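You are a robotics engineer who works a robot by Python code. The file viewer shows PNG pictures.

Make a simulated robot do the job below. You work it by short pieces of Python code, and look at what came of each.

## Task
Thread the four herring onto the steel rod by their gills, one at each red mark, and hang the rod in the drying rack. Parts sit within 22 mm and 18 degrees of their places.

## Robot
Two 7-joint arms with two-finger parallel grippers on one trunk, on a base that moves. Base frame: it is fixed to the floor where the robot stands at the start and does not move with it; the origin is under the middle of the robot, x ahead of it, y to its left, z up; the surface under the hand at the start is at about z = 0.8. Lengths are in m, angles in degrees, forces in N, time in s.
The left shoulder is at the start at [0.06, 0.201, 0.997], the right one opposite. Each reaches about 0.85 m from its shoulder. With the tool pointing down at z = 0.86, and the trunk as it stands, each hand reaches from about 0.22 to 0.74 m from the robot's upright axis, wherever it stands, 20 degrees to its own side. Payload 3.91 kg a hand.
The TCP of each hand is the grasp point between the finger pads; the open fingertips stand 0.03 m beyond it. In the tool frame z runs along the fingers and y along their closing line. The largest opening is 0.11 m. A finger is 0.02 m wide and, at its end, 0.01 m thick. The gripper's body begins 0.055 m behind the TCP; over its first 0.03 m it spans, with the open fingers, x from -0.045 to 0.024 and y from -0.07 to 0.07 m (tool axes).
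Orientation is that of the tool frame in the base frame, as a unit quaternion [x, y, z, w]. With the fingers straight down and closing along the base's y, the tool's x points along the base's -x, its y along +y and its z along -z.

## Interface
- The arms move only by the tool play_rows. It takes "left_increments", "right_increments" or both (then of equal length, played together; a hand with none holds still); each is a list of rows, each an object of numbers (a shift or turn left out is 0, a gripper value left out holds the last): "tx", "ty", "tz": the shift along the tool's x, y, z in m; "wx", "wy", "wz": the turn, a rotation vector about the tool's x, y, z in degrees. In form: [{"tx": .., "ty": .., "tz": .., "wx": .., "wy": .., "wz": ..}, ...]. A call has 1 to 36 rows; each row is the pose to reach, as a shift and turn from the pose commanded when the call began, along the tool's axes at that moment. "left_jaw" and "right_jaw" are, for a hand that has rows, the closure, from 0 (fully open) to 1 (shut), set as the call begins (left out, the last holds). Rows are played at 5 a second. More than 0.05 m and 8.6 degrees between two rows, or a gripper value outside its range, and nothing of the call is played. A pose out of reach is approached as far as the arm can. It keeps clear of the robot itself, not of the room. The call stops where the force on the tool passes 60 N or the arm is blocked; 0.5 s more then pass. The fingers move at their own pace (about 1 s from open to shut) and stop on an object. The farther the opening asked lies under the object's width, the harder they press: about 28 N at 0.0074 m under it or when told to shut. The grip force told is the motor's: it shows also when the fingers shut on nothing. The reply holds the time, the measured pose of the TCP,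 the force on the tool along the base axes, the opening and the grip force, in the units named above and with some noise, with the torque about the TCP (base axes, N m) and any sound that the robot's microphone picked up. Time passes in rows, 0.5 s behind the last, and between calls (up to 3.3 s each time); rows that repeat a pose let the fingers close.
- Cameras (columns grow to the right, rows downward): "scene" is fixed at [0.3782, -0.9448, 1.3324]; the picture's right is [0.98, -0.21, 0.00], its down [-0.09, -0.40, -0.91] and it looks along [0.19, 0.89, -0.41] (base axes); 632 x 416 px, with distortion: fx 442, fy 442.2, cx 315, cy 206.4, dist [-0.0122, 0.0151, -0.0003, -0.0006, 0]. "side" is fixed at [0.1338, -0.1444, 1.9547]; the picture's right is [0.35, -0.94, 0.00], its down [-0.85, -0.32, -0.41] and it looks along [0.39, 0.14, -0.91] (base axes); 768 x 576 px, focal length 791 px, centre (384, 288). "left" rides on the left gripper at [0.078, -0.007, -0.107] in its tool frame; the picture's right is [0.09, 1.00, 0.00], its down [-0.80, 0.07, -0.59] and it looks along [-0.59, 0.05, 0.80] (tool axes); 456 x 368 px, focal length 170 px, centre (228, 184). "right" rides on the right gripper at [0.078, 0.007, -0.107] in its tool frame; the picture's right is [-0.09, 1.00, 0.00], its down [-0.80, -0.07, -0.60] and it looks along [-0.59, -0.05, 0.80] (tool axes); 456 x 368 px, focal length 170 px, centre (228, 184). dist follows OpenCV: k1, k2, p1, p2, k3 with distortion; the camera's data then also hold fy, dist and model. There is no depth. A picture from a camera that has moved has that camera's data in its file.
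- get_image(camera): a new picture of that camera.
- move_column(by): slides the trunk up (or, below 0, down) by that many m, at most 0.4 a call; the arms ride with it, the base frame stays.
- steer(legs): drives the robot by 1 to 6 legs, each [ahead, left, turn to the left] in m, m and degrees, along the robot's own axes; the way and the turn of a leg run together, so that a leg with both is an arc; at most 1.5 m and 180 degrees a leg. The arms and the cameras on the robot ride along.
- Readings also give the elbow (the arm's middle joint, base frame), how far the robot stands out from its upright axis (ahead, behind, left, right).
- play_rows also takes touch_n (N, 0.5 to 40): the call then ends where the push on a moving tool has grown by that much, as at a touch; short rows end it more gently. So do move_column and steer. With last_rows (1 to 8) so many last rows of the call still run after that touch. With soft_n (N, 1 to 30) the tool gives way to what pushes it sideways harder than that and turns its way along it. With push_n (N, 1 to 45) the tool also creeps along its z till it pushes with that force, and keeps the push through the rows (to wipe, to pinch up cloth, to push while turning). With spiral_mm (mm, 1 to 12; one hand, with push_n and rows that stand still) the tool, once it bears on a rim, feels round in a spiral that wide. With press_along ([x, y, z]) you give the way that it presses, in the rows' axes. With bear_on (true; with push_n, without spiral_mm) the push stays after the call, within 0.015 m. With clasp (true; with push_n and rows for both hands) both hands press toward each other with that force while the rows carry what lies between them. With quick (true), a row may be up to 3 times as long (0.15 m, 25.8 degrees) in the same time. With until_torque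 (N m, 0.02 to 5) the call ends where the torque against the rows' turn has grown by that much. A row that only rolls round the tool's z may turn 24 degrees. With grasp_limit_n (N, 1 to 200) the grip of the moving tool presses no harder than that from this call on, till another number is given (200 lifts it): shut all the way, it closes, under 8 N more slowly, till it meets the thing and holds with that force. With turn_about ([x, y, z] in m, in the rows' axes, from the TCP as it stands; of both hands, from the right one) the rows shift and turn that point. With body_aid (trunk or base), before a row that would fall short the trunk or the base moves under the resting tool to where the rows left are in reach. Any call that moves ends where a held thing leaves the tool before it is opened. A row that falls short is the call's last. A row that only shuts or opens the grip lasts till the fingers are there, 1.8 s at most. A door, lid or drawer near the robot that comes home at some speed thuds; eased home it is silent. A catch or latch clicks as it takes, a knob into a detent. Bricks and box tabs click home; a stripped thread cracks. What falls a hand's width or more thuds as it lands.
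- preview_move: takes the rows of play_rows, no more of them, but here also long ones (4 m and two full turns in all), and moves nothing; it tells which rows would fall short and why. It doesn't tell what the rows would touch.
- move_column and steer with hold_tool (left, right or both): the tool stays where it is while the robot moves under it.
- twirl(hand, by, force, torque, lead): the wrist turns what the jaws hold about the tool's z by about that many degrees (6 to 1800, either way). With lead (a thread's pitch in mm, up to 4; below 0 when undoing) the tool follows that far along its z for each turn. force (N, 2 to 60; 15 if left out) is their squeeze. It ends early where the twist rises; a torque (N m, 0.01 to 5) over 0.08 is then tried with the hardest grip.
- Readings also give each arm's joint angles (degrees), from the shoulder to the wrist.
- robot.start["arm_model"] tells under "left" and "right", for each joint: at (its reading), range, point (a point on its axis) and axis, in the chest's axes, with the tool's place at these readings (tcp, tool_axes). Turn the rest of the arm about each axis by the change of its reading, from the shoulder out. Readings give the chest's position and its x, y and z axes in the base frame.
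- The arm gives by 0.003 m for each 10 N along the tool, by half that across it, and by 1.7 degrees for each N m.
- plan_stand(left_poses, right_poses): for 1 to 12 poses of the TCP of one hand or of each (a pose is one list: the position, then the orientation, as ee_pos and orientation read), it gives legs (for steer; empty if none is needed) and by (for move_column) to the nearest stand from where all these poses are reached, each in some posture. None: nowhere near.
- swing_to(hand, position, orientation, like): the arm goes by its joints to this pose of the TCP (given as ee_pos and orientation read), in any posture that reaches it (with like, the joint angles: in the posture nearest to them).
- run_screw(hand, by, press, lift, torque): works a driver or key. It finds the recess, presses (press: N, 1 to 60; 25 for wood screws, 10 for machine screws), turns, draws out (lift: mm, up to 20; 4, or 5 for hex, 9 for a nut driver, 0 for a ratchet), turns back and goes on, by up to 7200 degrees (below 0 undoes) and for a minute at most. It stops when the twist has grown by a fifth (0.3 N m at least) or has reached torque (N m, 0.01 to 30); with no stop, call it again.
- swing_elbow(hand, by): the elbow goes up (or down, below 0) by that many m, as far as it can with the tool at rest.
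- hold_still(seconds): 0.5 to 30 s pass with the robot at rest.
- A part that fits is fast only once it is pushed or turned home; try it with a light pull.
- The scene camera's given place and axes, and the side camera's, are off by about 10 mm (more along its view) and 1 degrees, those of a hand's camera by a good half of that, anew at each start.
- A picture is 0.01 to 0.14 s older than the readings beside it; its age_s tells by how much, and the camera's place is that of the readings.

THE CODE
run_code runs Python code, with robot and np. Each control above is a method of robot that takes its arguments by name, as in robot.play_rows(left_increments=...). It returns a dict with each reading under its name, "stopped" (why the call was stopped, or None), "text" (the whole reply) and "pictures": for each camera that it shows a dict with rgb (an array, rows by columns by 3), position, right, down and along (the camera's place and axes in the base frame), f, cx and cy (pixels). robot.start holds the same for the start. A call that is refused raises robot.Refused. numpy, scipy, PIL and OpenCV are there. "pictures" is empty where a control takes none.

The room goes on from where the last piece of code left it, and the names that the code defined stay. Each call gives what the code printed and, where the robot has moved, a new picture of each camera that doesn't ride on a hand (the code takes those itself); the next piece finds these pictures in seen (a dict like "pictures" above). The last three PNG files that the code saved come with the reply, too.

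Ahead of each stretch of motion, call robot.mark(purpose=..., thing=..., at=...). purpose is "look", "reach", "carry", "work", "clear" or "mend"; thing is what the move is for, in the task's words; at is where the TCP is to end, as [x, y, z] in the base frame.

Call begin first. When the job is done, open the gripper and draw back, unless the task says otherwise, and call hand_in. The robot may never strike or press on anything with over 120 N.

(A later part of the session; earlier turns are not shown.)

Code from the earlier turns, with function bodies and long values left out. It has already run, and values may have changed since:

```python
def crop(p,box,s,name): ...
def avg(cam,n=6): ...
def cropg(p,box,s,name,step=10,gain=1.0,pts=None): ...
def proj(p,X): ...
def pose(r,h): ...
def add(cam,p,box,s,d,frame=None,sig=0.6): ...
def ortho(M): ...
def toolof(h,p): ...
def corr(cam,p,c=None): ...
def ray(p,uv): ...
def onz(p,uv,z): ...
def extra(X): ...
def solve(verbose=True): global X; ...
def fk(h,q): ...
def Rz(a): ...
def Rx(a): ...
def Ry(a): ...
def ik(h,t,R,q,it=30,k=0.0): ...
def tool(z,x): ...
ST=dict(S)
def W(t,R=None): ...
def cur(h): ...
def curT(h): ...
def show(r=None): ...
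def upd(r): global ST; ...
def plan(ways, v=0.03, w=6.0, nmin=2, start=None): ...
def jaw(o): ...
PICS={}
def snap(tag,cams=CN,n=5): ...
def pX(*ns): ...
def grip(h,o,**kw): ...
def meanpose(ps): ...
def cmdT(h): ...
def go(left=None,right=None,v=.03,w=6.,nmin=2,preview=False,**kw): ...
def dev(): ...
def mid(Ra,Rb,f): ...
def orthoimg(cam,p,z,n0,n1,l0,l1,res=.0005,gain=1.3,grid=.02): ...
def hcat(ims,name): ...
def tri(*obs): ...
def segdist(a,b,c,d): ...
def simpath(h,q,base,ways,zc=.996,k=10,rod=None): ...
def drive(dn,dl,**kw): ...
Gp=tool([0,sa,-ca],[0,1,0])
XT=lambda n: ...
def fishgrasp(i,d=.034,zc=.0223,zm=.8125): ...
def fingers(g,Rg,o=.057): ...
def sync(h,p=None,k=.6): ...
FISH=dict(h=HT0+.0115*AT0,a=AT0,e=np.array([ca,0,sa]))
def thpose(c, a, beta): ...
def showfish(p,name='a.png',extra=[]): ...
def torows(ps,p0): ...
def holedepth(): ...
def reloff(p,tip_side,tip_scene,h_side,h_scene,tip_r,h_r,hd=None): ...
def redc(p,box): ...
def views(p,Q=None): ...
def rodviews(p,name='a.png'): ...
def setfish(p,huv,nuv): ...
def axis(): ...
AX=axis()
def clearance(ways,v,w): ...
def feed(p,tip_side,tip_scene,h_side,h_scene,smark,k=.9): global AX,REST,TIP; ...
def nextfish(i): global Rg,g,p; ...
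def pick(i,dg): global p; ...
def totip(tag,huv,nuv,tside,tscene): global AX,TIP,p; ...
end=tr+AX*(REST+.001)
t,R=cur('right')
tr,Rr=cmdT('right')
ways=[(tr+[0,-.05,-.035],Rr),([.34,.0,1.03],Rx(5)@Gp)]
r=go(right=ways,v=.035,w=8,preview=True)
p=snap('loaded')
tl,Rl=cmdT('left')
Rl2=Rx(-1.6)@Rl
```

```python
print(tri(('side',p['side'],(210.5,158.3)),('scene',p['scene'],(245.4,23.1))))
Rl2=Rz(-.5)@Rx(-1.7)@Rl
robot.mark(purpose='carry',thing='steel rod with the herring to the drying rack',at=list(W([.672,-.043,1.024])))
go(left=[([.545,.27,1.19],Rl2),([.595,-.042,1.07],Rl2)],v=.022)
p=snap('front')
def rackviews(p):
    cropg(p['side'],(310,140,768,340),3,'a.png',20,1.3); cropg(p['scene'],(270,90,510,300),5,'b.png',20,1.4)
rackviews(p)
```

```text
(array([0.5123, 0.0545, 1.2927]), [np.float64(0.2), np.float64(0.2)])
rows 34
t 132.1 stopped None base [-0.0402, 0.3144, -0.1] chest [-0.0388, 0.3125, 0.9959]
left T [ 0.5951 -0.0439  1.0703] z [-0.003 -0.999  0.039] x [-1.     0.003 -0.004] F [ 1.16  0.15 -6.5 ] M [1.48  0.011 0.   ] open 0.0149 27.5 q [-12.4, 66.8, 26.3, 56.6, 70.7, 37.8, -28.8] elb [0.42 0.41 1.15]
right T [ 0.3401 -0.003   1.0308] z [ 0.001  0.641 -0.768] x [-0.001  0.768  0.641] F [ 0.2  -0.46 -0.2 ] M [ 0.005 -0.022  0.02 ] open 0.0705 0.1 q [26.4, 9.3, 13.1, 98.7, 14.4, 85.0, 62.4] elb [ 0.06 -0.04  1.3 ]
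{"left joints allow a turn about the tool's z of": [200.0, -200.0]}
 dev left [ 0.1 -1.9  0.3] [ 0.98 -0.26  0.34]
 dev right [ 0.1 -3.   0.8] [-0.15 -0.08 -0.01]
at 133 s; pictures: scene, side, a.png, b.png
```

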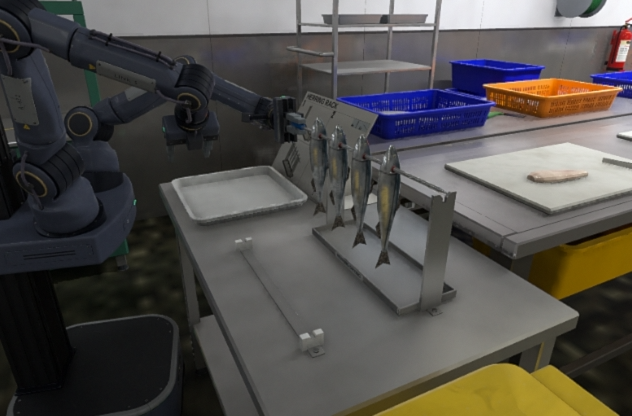

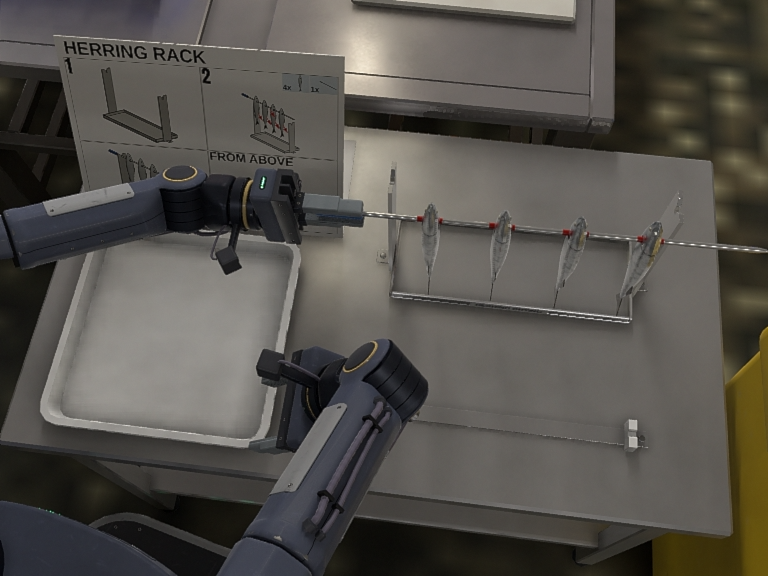

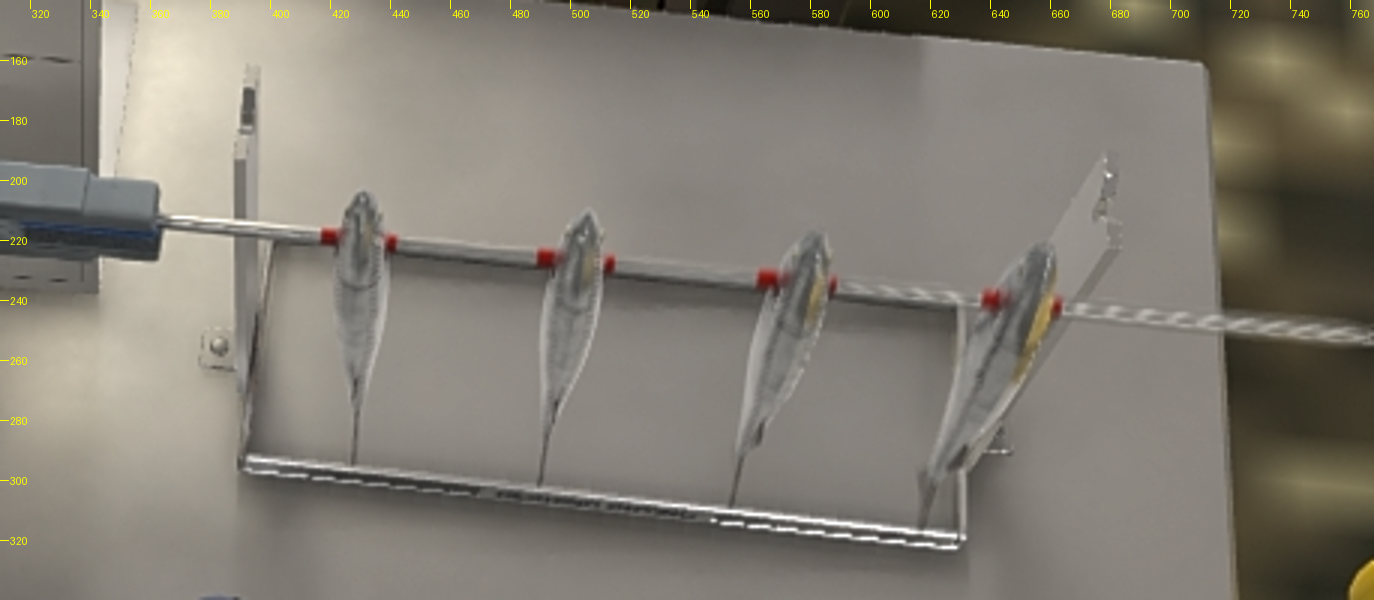

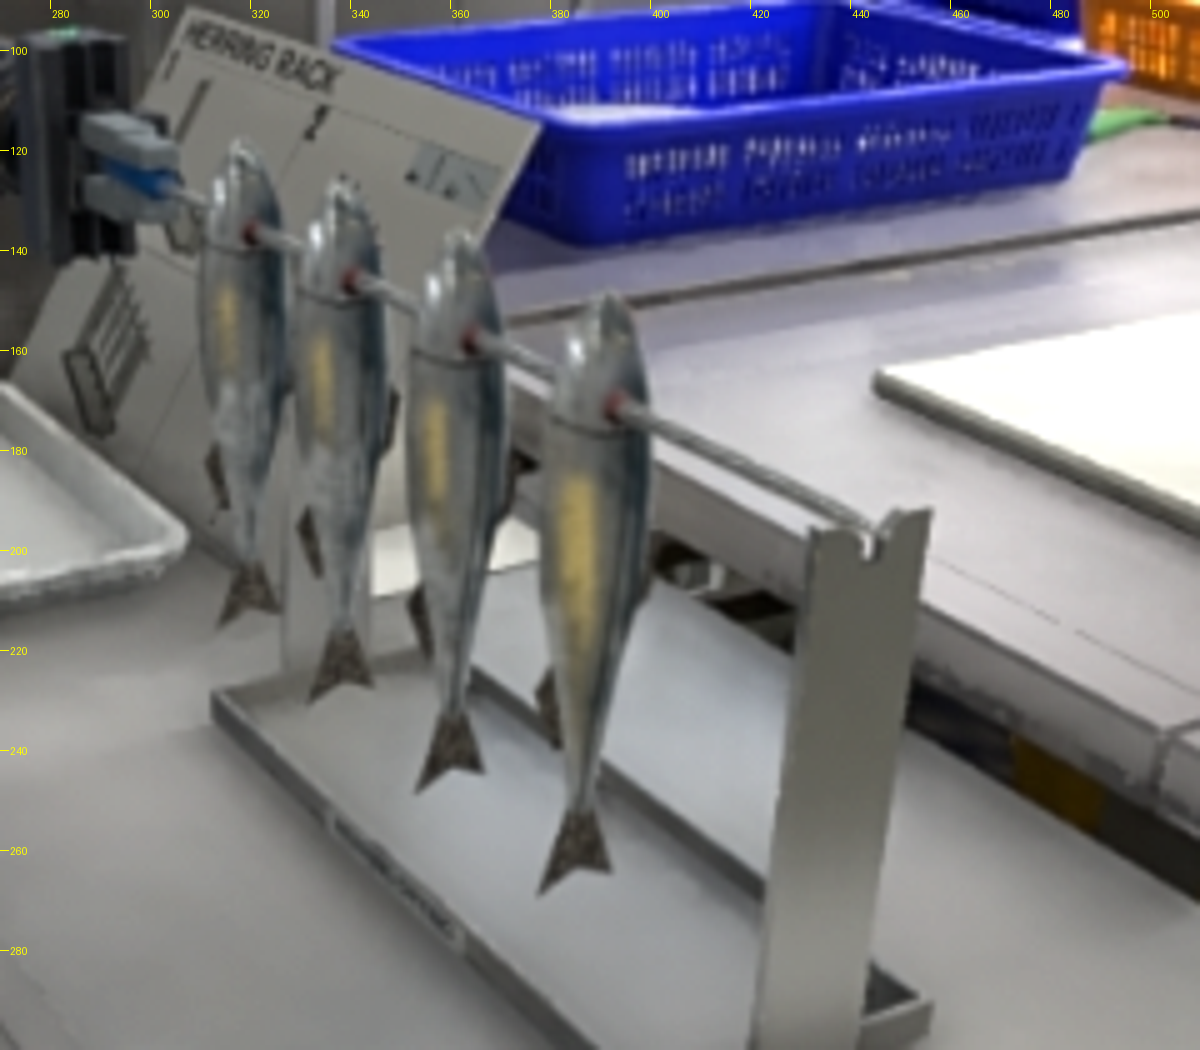

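```python
def rodline(p,sd,sc):
    Q=[]
    for a,b in zip(sd,sc):
        x,e=tri(('side',p['side'],np.array(a)/3+[310,140]),('scene',p['scene'],np.array(b)/5+[270,90])); print(x,e); Q.append(x)
    Q=np.array(Q); fn=np.polyfit(Q[:,1],Q[:,0],1); fz=np.polyfit(Q[:,1],Q[:,2],1)
    for l in(-.044,-.1025,-.4823): print(l,np.polyval(fn,l),np.polyval(fz,l))
    print('yaw',-np.degrees(fn[0]),'tip up',-np.degrees(fz[0]),'marks centre',Q[:4,1].mean()+.016)
    return fn,fz
fn,fz=rodline(p,[(396,243),(615,264),(836,285),(1062,307)],[(253,234),(354,281),(473,341),(618,406)])
print(tri(('side',p['side'],(677.3,211)),('scene',p['scene'],(443.8,202))))
```

```text
[ 0.5931 -0.1743  1.0702] [np.float64(1.6), np.float64(1.6)]
[ 0.5922 -0.265   1.0732] [np.float64(1.5), np.float64(1.5)]
[ 0.5919 -0.3549  1.0745] [np.float64(1.8), np.float64(1.8)]
[ 0.5909 -0.4453  1.0781] [np.float64(1.3), np.float64(1.3)]
-0.044 0.59402028514499 1.0666266969586196
-0.1025 0.5935810725621995 1.0682427770891705
-0.4823 0.5907295693323903 1.0787348665521332
yaw -0.4301714068877988 tip up 1.5828131766757283 marks centre -0.2938665756959677
(array([ 0.6736, -0.4819,  1.0203]), [np.float64(0.6), np.float64(0.6)])
at 133 s; pictures: none, as the robot has not moved
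```

```python
tl,Rl=cmdT('left'); Rl3=Rz(.27)@Rx(1.3)@Rl
go(left=[(tl+[.06,.0015,-.008],mid(Rl,Rl3,.75)),(tl+[.0788,.0015,-.018],Rl3)],v=.012)
p=snap('over'); rackviews(p)
```

```text
rows 10
t 136.4 stopped None base [-0.0402, 0.3144, -0.1] chest [-0.0386, 0.3124, 0.9959]
left T [ 0.6721 -0.041   1.0556] z [-0.003 -1.     0.031] x [-1.     0.003  0.001] F [ 0.58 -0.13 -5.5 ] M [1.462 0.025 0.03 ] open 0.0149 28.0 q [-15.7, 80.2, 17.4, 25.4, 61.0, 51.1, -9.2] elb [0.43 0.36 1.08]
right T [ 0.3402 -0.003   1.0308] z [ 0.001  0.641 -0.768] x [-0.001  0.768  0.641] F [ 0.82  0.02 -0.3 ] M [ 0.002  0.01  -0.02 ] open 0.0705 0.1 q [26.4, 9.3, 13.1, 98.7, 14.4, 85.0, 62.4] elb [ 0.06 -0.04  1.3 ]
{"left joints allow a turn about the tool's z of": [170.0, -180.0]}
 dev left [-1.7 -0.5  3.6] [0.12 0.02 0.05]
 dev right [ 0.2 -3.   0.8] [-0.15 -0.08 -0.01]
at 136 s; pictures: scene, side, a.png, b.png
```

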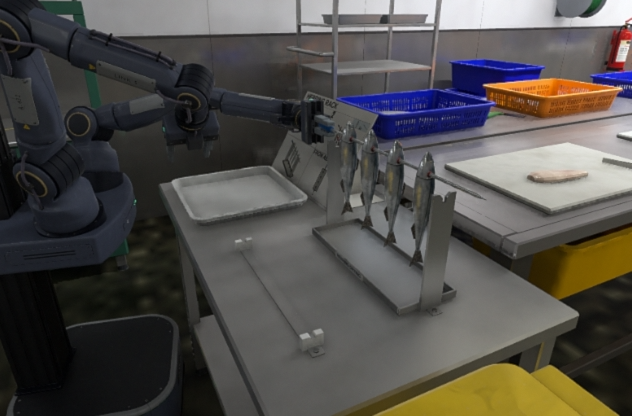

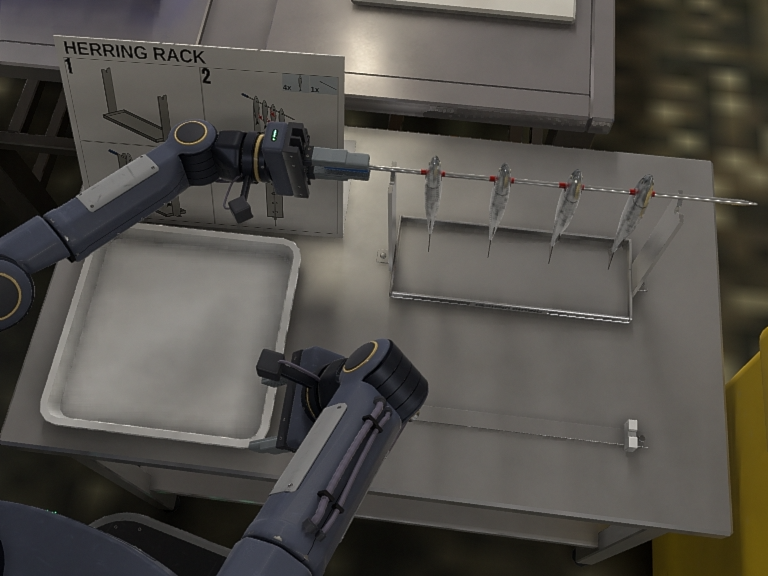

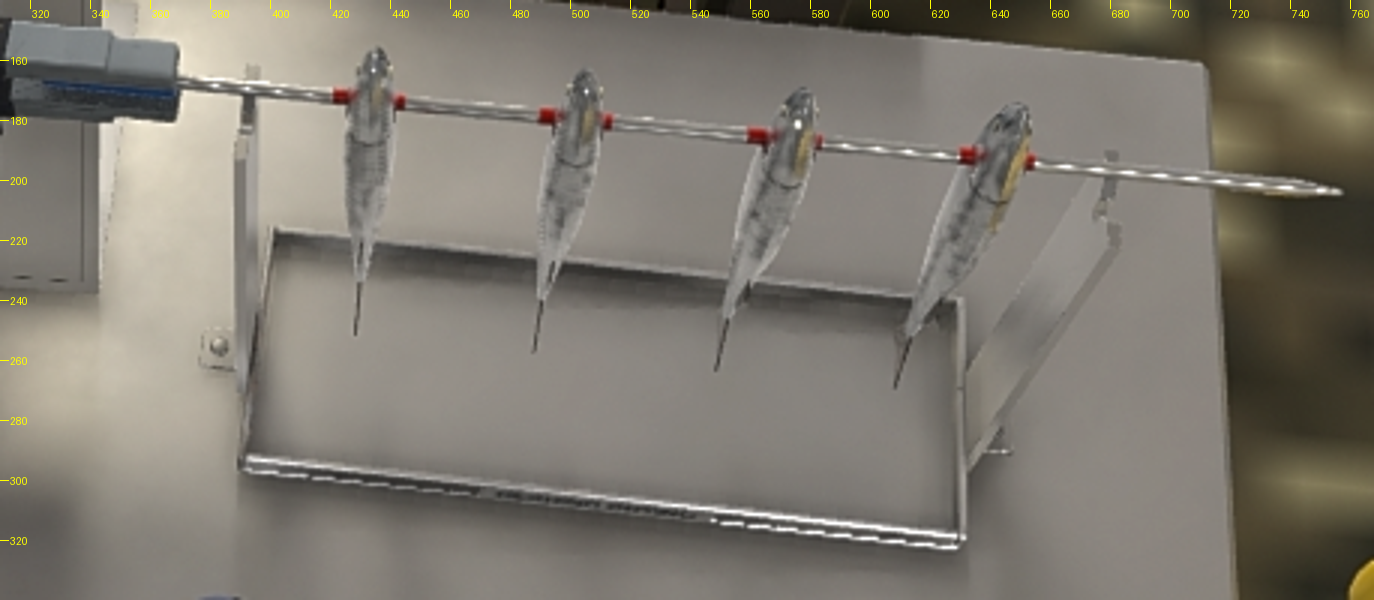

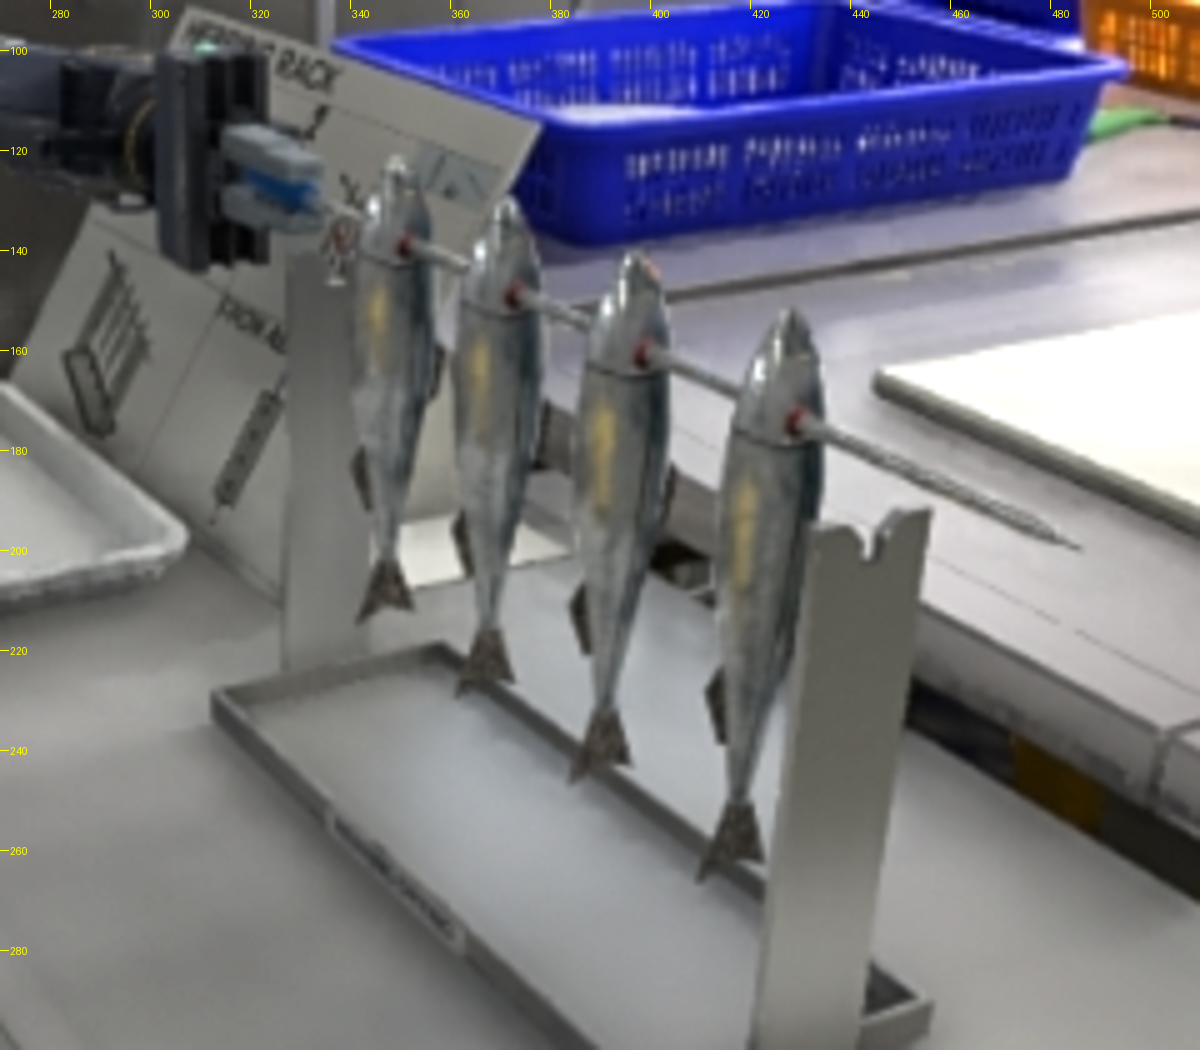

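```python
fn,fz=rodline(p,[(405,102),(612,121),(823,142),(1035,162),(1343,191)],[(408,245),(517,296),(647,355),(799,422),(1083,550)])
for l in(-.1025,-.4823):
    print(proj(corr('scene',p['scene']),W([np.polyval(fn,l),l,1.020])))
```

```text
[ 0.6726 -0.1716  1.0546] [np.float64(1.3), np.float64(1.3)]
[ 0.6727 -0.2614  1.0552] [np.float64(1.5), np.float64(1.5)]
[ 0.6724 -0.3521  1.0561] [np.float64(1.2), np.float64(1.2)]
[ 0.6719 -0.4416  1.0579] [np.float64(0.9), np.float64(0.9)]
[ 0.6733 -0.5708  1.0581] [np.float64(0.1), np.float64(0.1)]
-0.044 0.6723385248435311 1.0532833868589389
-0.1025 0.6723882240054742 1.0538587405851423
-0.4823 0.6727108862568592 1.057594114007572
yaw 0.04867610640481005 tip up 0.5635100895485821 marks centre -0.29068273934967753
[[336.9708 145.7889]]
[[443.8208 202.1485]]
at 136 s; pictures: none, as the robot has not moved
```

```python
tl,Rl=cmdT('left')
go(left=[(tl+[0,-.001,-.026],Rx(.6)@Rl),(tl+[0,-.001,-.0305],Rx(1.8)@Rl)],v=.005,w=.5,touch_n=10)
p=snap('seated'); rackviews(p)
hcat([cropg(p['scene'],(315,120,360,160),15,None,5,1.3),cropg(p['scene'],(420,178,470,218),15,None,5,1.3)],'c.png')
```

```text
rows 11
t 138.7 stopped None base [-0.0402, 0.3144, -0.1] chest [-0.0391, 0.3125, 0.996]
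left T [ 0.6726 -0.0414  1.025 ] z [-0.005 -1.     0.012] x [-1.     0.005 -0.006] F [-1.91 -0.28 -4.5 ] M [ 1.143 -0.025  0.04 ] open 0.0148 27.7 q [-14.8, 82.0, 17.8, 26.4, 61.0, 50.9, -12.1] elb [0.43 0.36 1.07]
right T [ 0.34   -0.003   1.0309] z [ 0.004  0.641 -0.768] x [-0.002  0.768  0.641] F [0.25 0.66 0.4 ] M [-0.019 -0.037 -0.03 ] open 0.0705 0.2 q [26.3, 9.4, 13.1, 98.7, 14.4, 85.0, 62.4] elb [ 0.06 -0.04  1.3 ]
{"left joints allow a turn about the tool's z of": [160.0, -180.0]}
 dev left [-1.2  0.1  3.5] [-0.58 -0.36 -0.03]
 dev right [-0.  -3.   0.9] [-0.16 -0.23 -0.06]
at 139 s; pictures: scene, side, a.png, b.png, c.png
```

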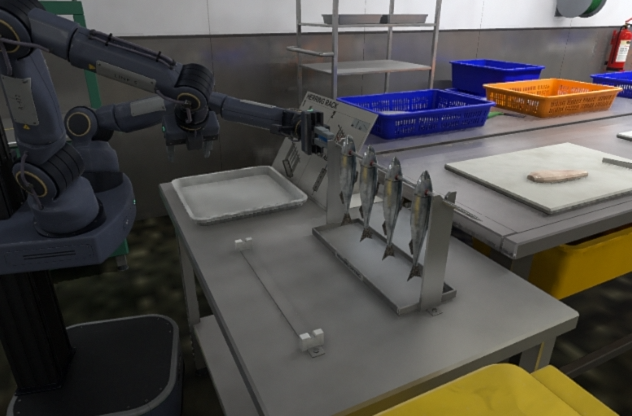

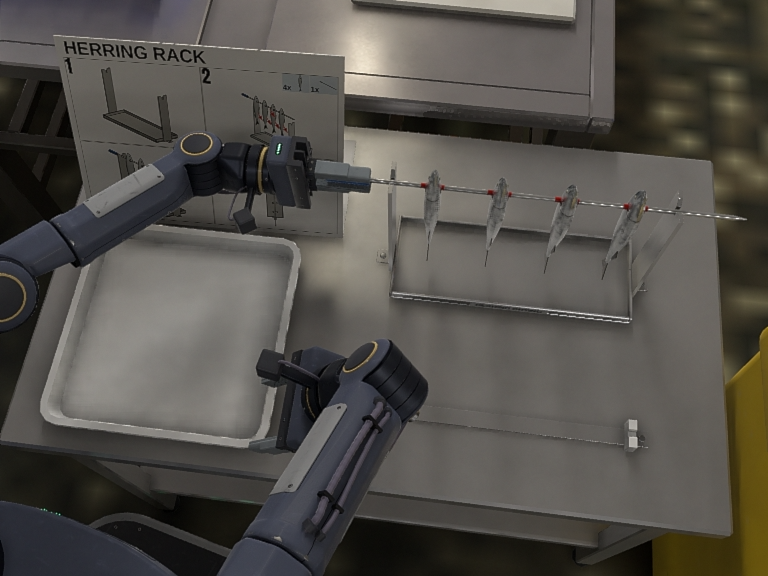

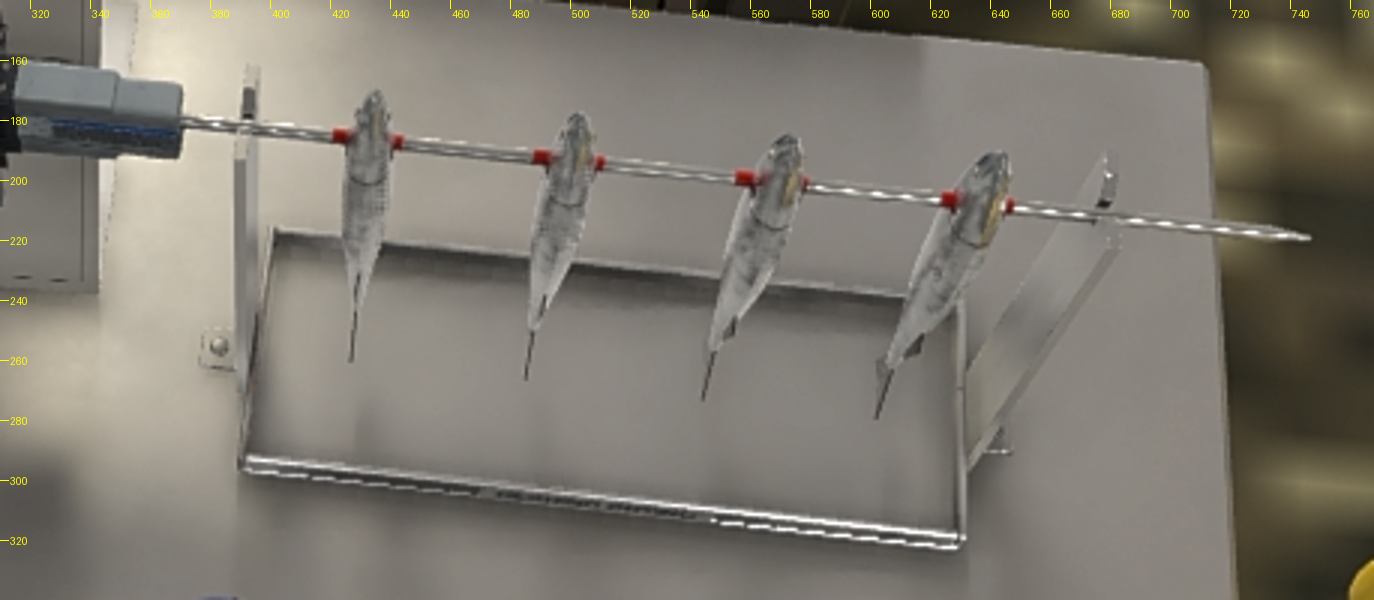

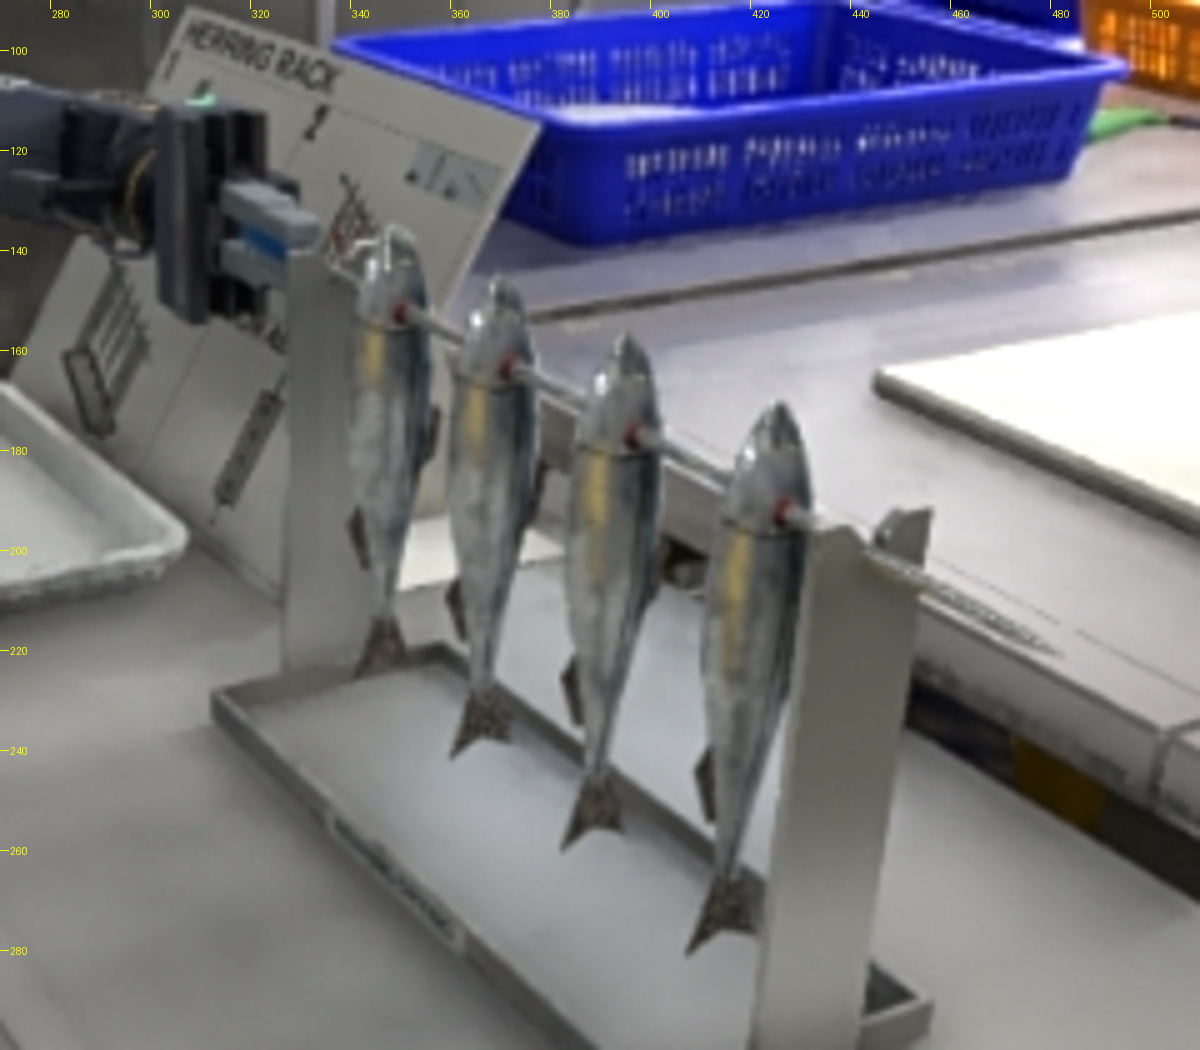

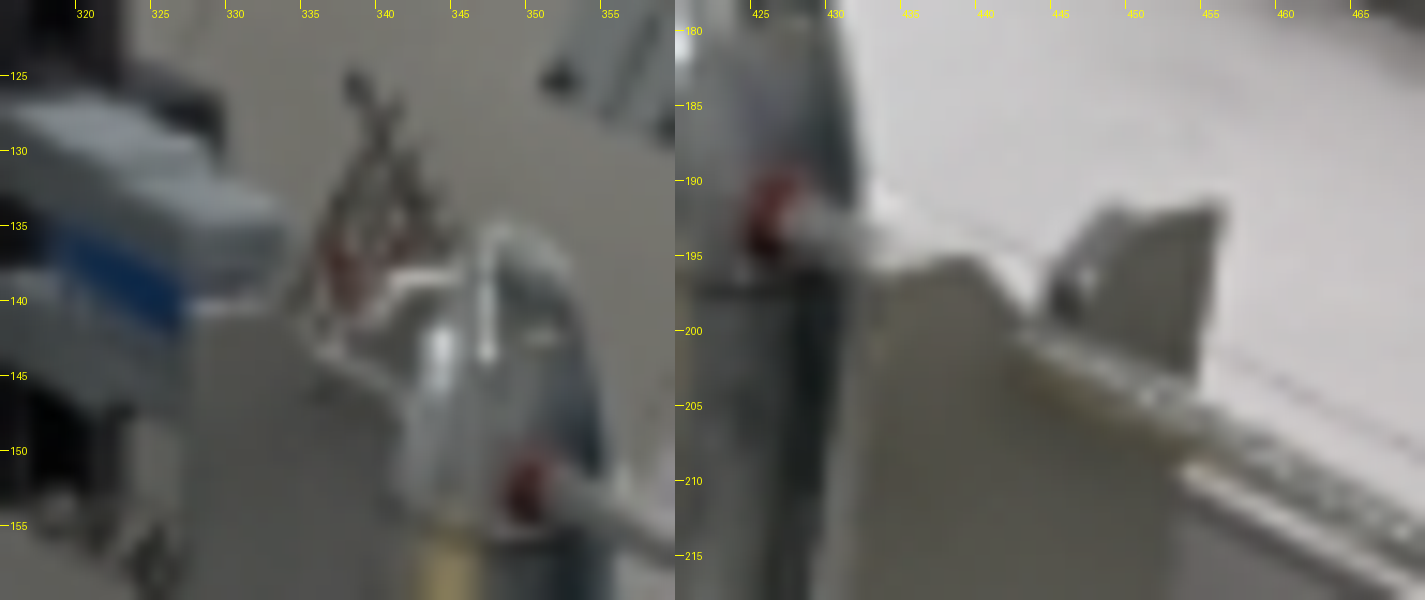

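```python
tl,Rl=cmdT('left')
go(left=[(tl+[0,0,-.002],Rx(1.2)@Rl)],nmin=3)
tl,Rl=cmdT('left'); out=np.array([.56,.13,1.1])
robot.mark(purpose='clear',thing='steel rod',at=list(W(out)))
grip('left',.06)
if ST['left_opening']>.05:
    go(left=[(tl+[-.002,.085,0],Rl),(out,Rl)],v=.025,left_jaw=0.)
p=snap('done'); rackviews(p)
hcat([cropg(p['scene'],(315,120,360,160),15,None,5,1.3),cropg(p['scene'],(420,178,470,218),15,None,5,1.3)],'c.png')
```

```text
rows 3
t 139.4 stopped None base [-0.0402, 0.3145, -0.1] chest [-0.0389, 0.314, 0.9967]
left T [ 0.6727 -0.0415  1.025 ] z [-0.003 -1.     0.006] x [-1.     0.003 -0.002] F [-7.4  2.2 -1.1] M [ 0.728 -0.002  0.05 ] open 0.0141 28.0 q [-15.0, 82.2, 17.4, 25.7, 60.6, 51.0, -11.2] elb [0.43 0.36 1.07]
right T [ 0.3388 -0.0021  1.0315] z [ 0.003  0.641 -0.768] x [-0.004  0.768  0.64 ] F [0.34 0.13 0.3 ] M [ 0.    0.   -0.04] open 0.0705 0.1 q [26.4, 9.4, 13.1, 98.6, 14.4, 85.0, 62.4] elb [ 0.06 -0.04  1.3 ]
{"left joints allow a turn about the tool's z of": [170.0, -180.0]}
 dev left [-1.1 -0.   5.5] [-1.43 -0.15  0.05]
 dev right [-1.2 -2.1  1.5] [-0.17 -0.28  0.09]
t 141.9 stopped None base [-0.0402, 0.3145, -0.1] chest [-0.0378, 0.3122, 0.9973]
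left T [ 0.6715 -0.0404  1.0212] z [-0.    -1.    -0.021] x [-1.     0.    -0.002] F [ 0.37 -0.19 -0.1 ] M [-0.005  0.022  0.02 ] open 0.0598 0.1 q [-15.2, 81.5, 16.6, 26.5, 59.7, 50.6, -10.2] elb [0.43 0.36 1.07]
right T [ 0.3393 -0.0023  1.0313] z [ 0.001  0.641 -0.768] x [-0.001  0.768  0.641] F [-0.49  0.11 -0.2 ] M [-0.002 -0.01  -0.01 ] open 0.0705 0.1 q [26.4, 9.4, 13.1, 98.7, 14.4, 85.0, 62.4] elb [ 0.06 -0.04  1.3 ]
{'left_mean force': [0.31, -0.5, -0.01], 'right_mean force': [0.14, -0.24, 0.03], "left joints allow a turn about the tool's z of": [170.0, -180.0]}
rows 13
t 145.5 stopped None base [-0.0402, 0.3144, -0.1] chest [-0.0382, 0.3127, 0.9975]
left T [0.5588 0.1292 1.1016] z [-0.    -1.    -0.022] x [-1.     0.    -0.003] F [ 0.61 -0.04 -0.6 ] M [-0.011  0.043  0.   ] open 0.1097 0.1 q [6.5, 41.1, 28.4, 88.4, 72.4, 44.1, -32.7] elb [0.37 0.56 1.23]
right T [ 0.3405 -0.0016  1.0309] z [ 0.001  0.641 -0.768] x [-0.001  0.768  0.641] F [ 0.65 -0.76 -0.6 ] M [-0.005  0.022  0.01 ] open 0.0705 0.0 q [26.4, 9.5, 13.1, 98.6, 14.4, 85.0, 62.4] elb [ 0.06 -0.04  1.3 ]
{"left joints allow a turn about the tool's z of": [230.0, -200.0]}
 dev left [-1.2 -0.8  1.6] [ 0.2  -0.18  0.21]
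 dev right [ 0.5 -1.6  0.9] [-0.15 -0.08 -0.01]
at 145 s; pictures: scene, side, a.png, b.png, c.png
```

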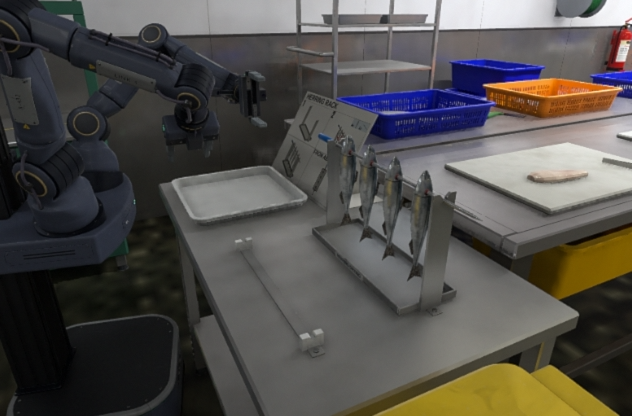

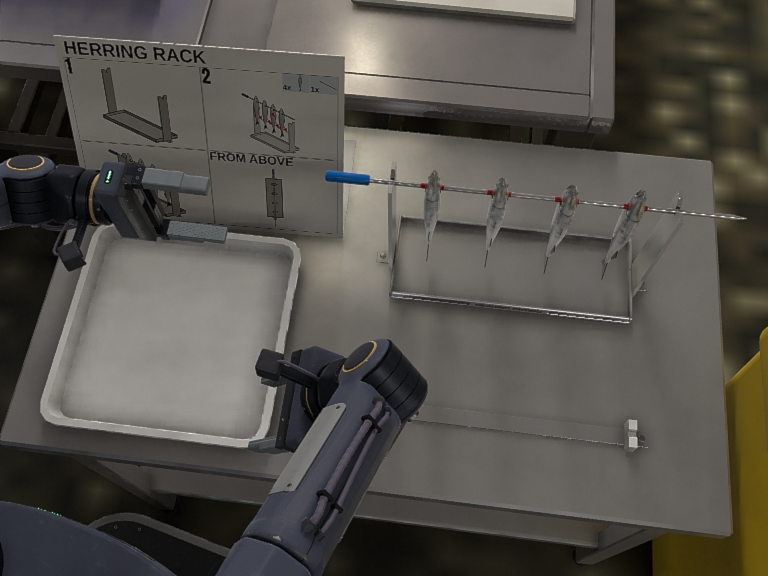

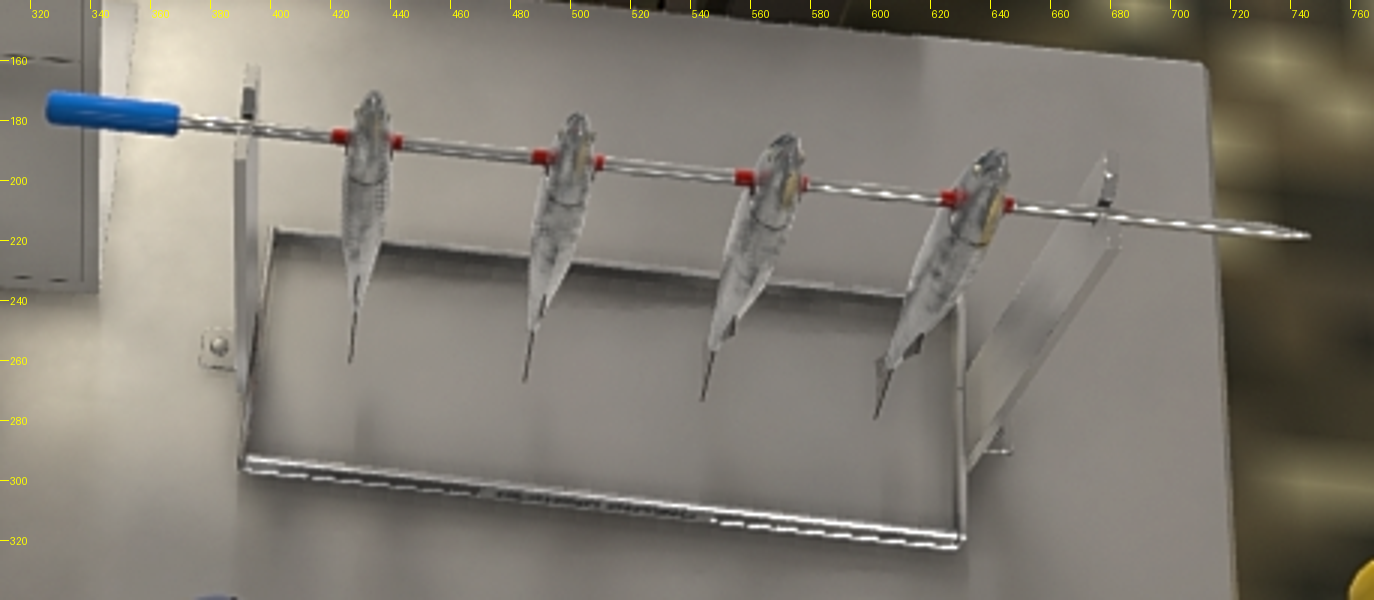

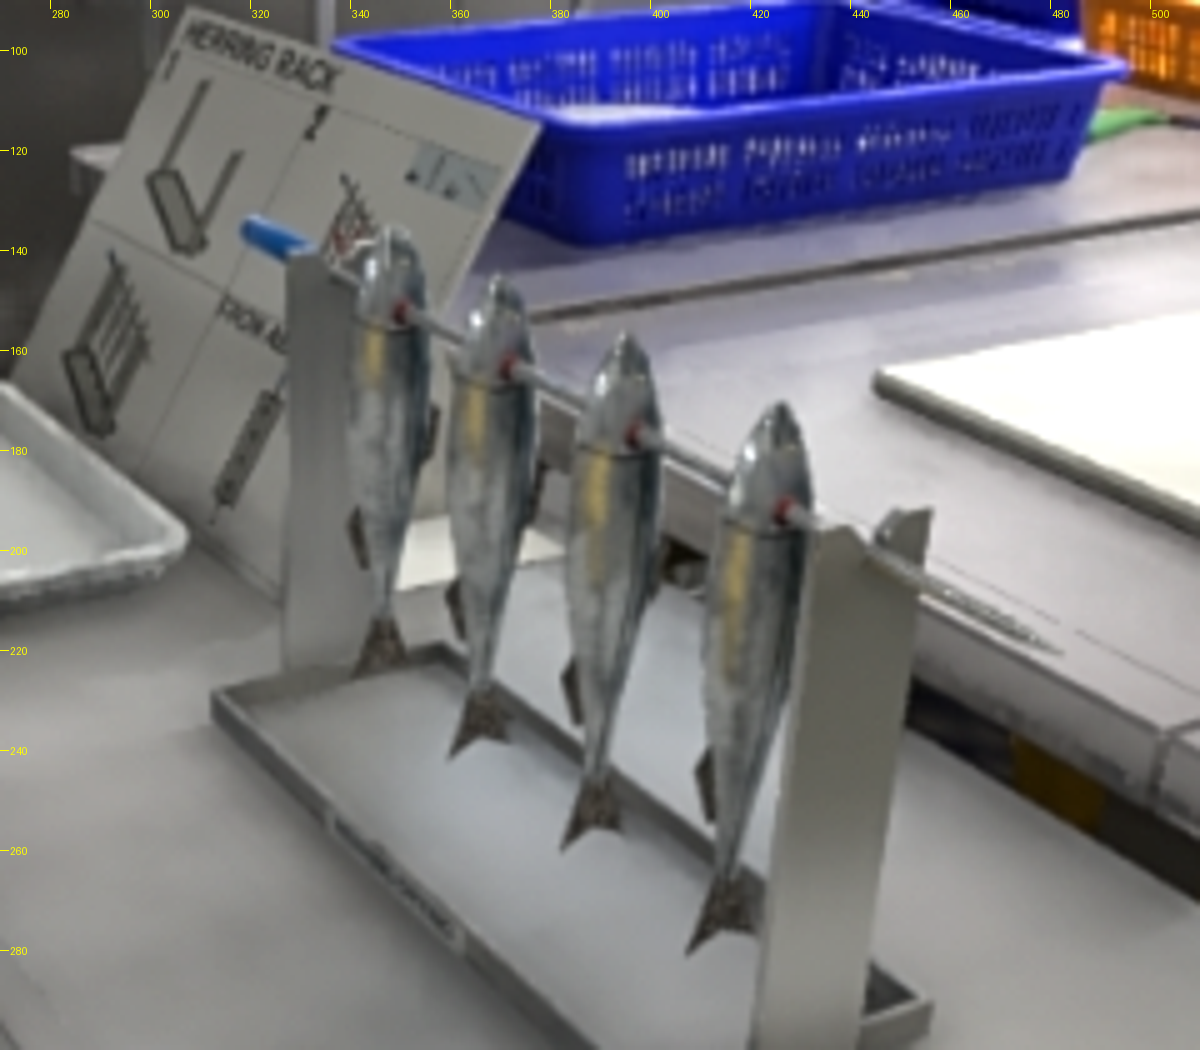

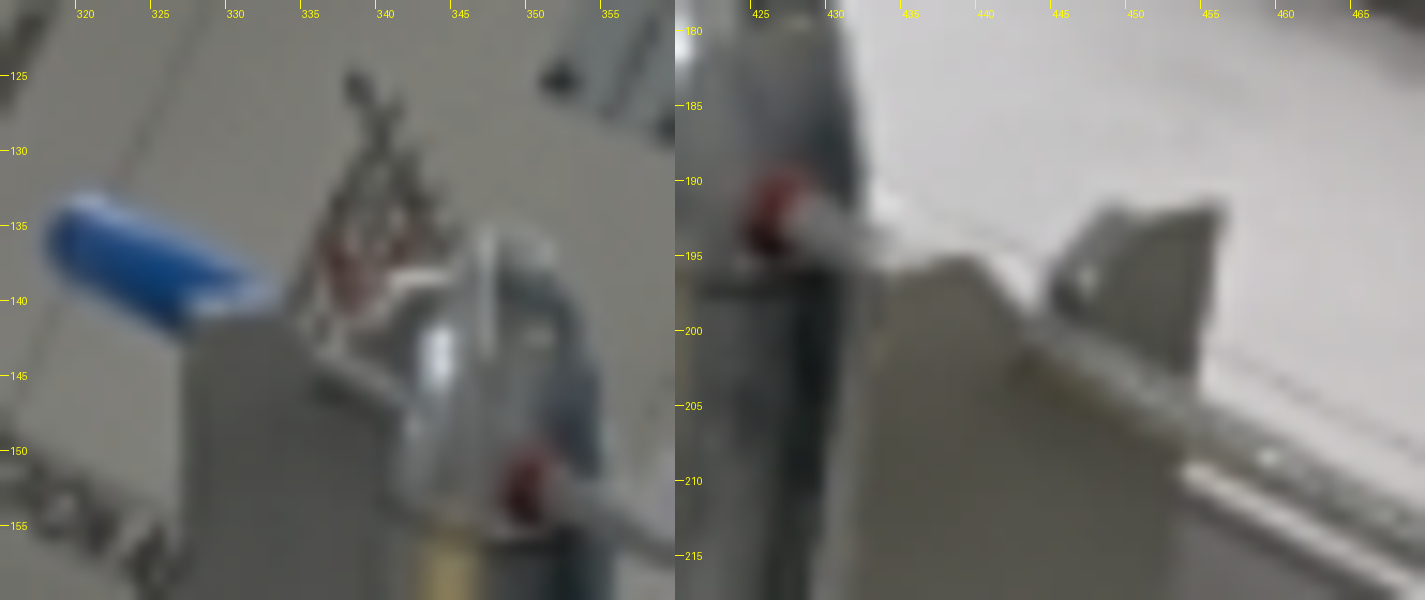

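```python
fn,fz=rodline(p,[(402,143),(604,163),(809,184),(1013,206),(1311,236)],[(403,314),(512,369),(638,436),(787,511),(1065,654)])
for i,(ns,nc,ts,tc) in enumerate([((374,93),(392,227),(350,362),(355,678)),((578,114),(499,274),(524,382),(448,759)),((789,136),(626,333),(702,400),(561,852)),((998,152),(781,403),(875,419),(686,955))]):
    a,_=tri(('side',p['side'],np.array(ns)/3+[310,140]),('scene',p['scene'],np.array(nc)/5+[270,90]))
    b,_=tri(('side',p['side'],np.array(ts)/3+[310,140]),('scene',p['scene'],np.array(tc)/5+[270,90])); d=a-b-[.0165,0,0]
    print('fish',i+1,'off its place mm',round(1000*(a[1]-(-.2924+.135-.09*i)),1),'lean deg',round(np.degrees(np.arccos(d[2]/np.linalg.norm(d))),1))
hcat([cropg(PICS['pre_rod']['side'],(20,20,360,460),2,None,40),cropg(p['side'],(20,20,360,460),2,None,40)],'a.png')
```

```text
[ 0.6712 -0.172   1.0227] [np.float64(1.6), np.float64(1.6)]
[ 0.6712 -0.2624  1.0235] [np.float64(1.2), np.float64(1.2)]
[ 0.6708 -0.3529  1.0235] [np.float64(1.3), np.float64(1.3)]
[ 0.6701 -0.4421  1.0244] [np.float64(0.6), np.float64(0.6)]
[ 0.6718 -0.5715  1.0233] [np.float64(0.5), np.float64(0.5)]
-0.044 0.6708661778135356 1.022855922150578
-0.1025 0.6708917009089744 1.022973755583977
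-0.4823 0.6710574046978238 1.0237387664900448
yaw 0.02499770339756024 tip up 0.11540783622740614 marks centre -0.2913314810056053
fish 1 off its place mm -0.4 lean deg 0.2
fish 2 off its place mm 0.9 lean deg 0.3
fish 3 off its place mm 0.2 lean deg 0.6
fish 4 off its place mm 1.2 lean deg 0.9
at 145 s; pictures: a.png
```

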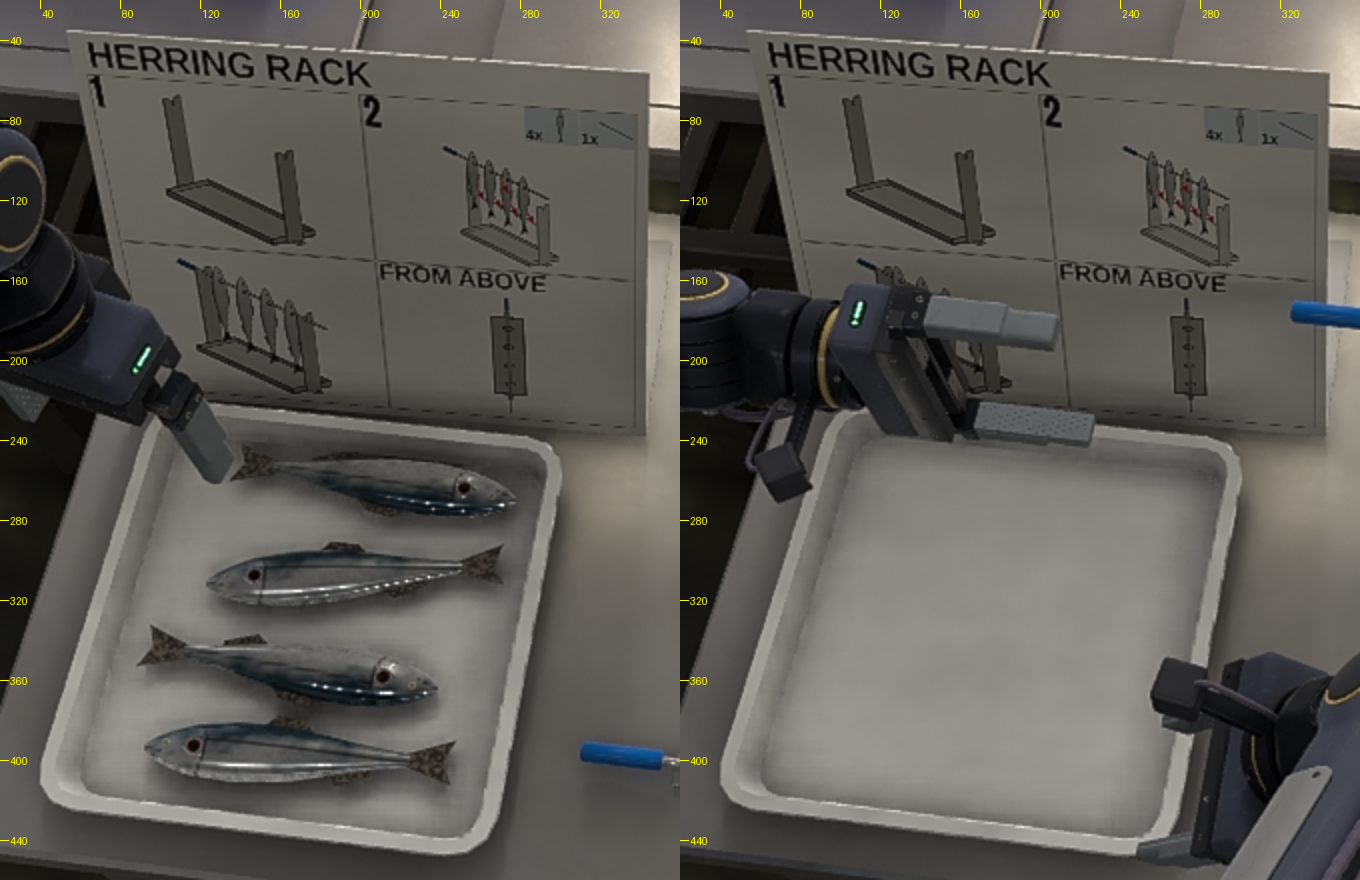

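Request:
hand_in()

```text
Handed in.
```

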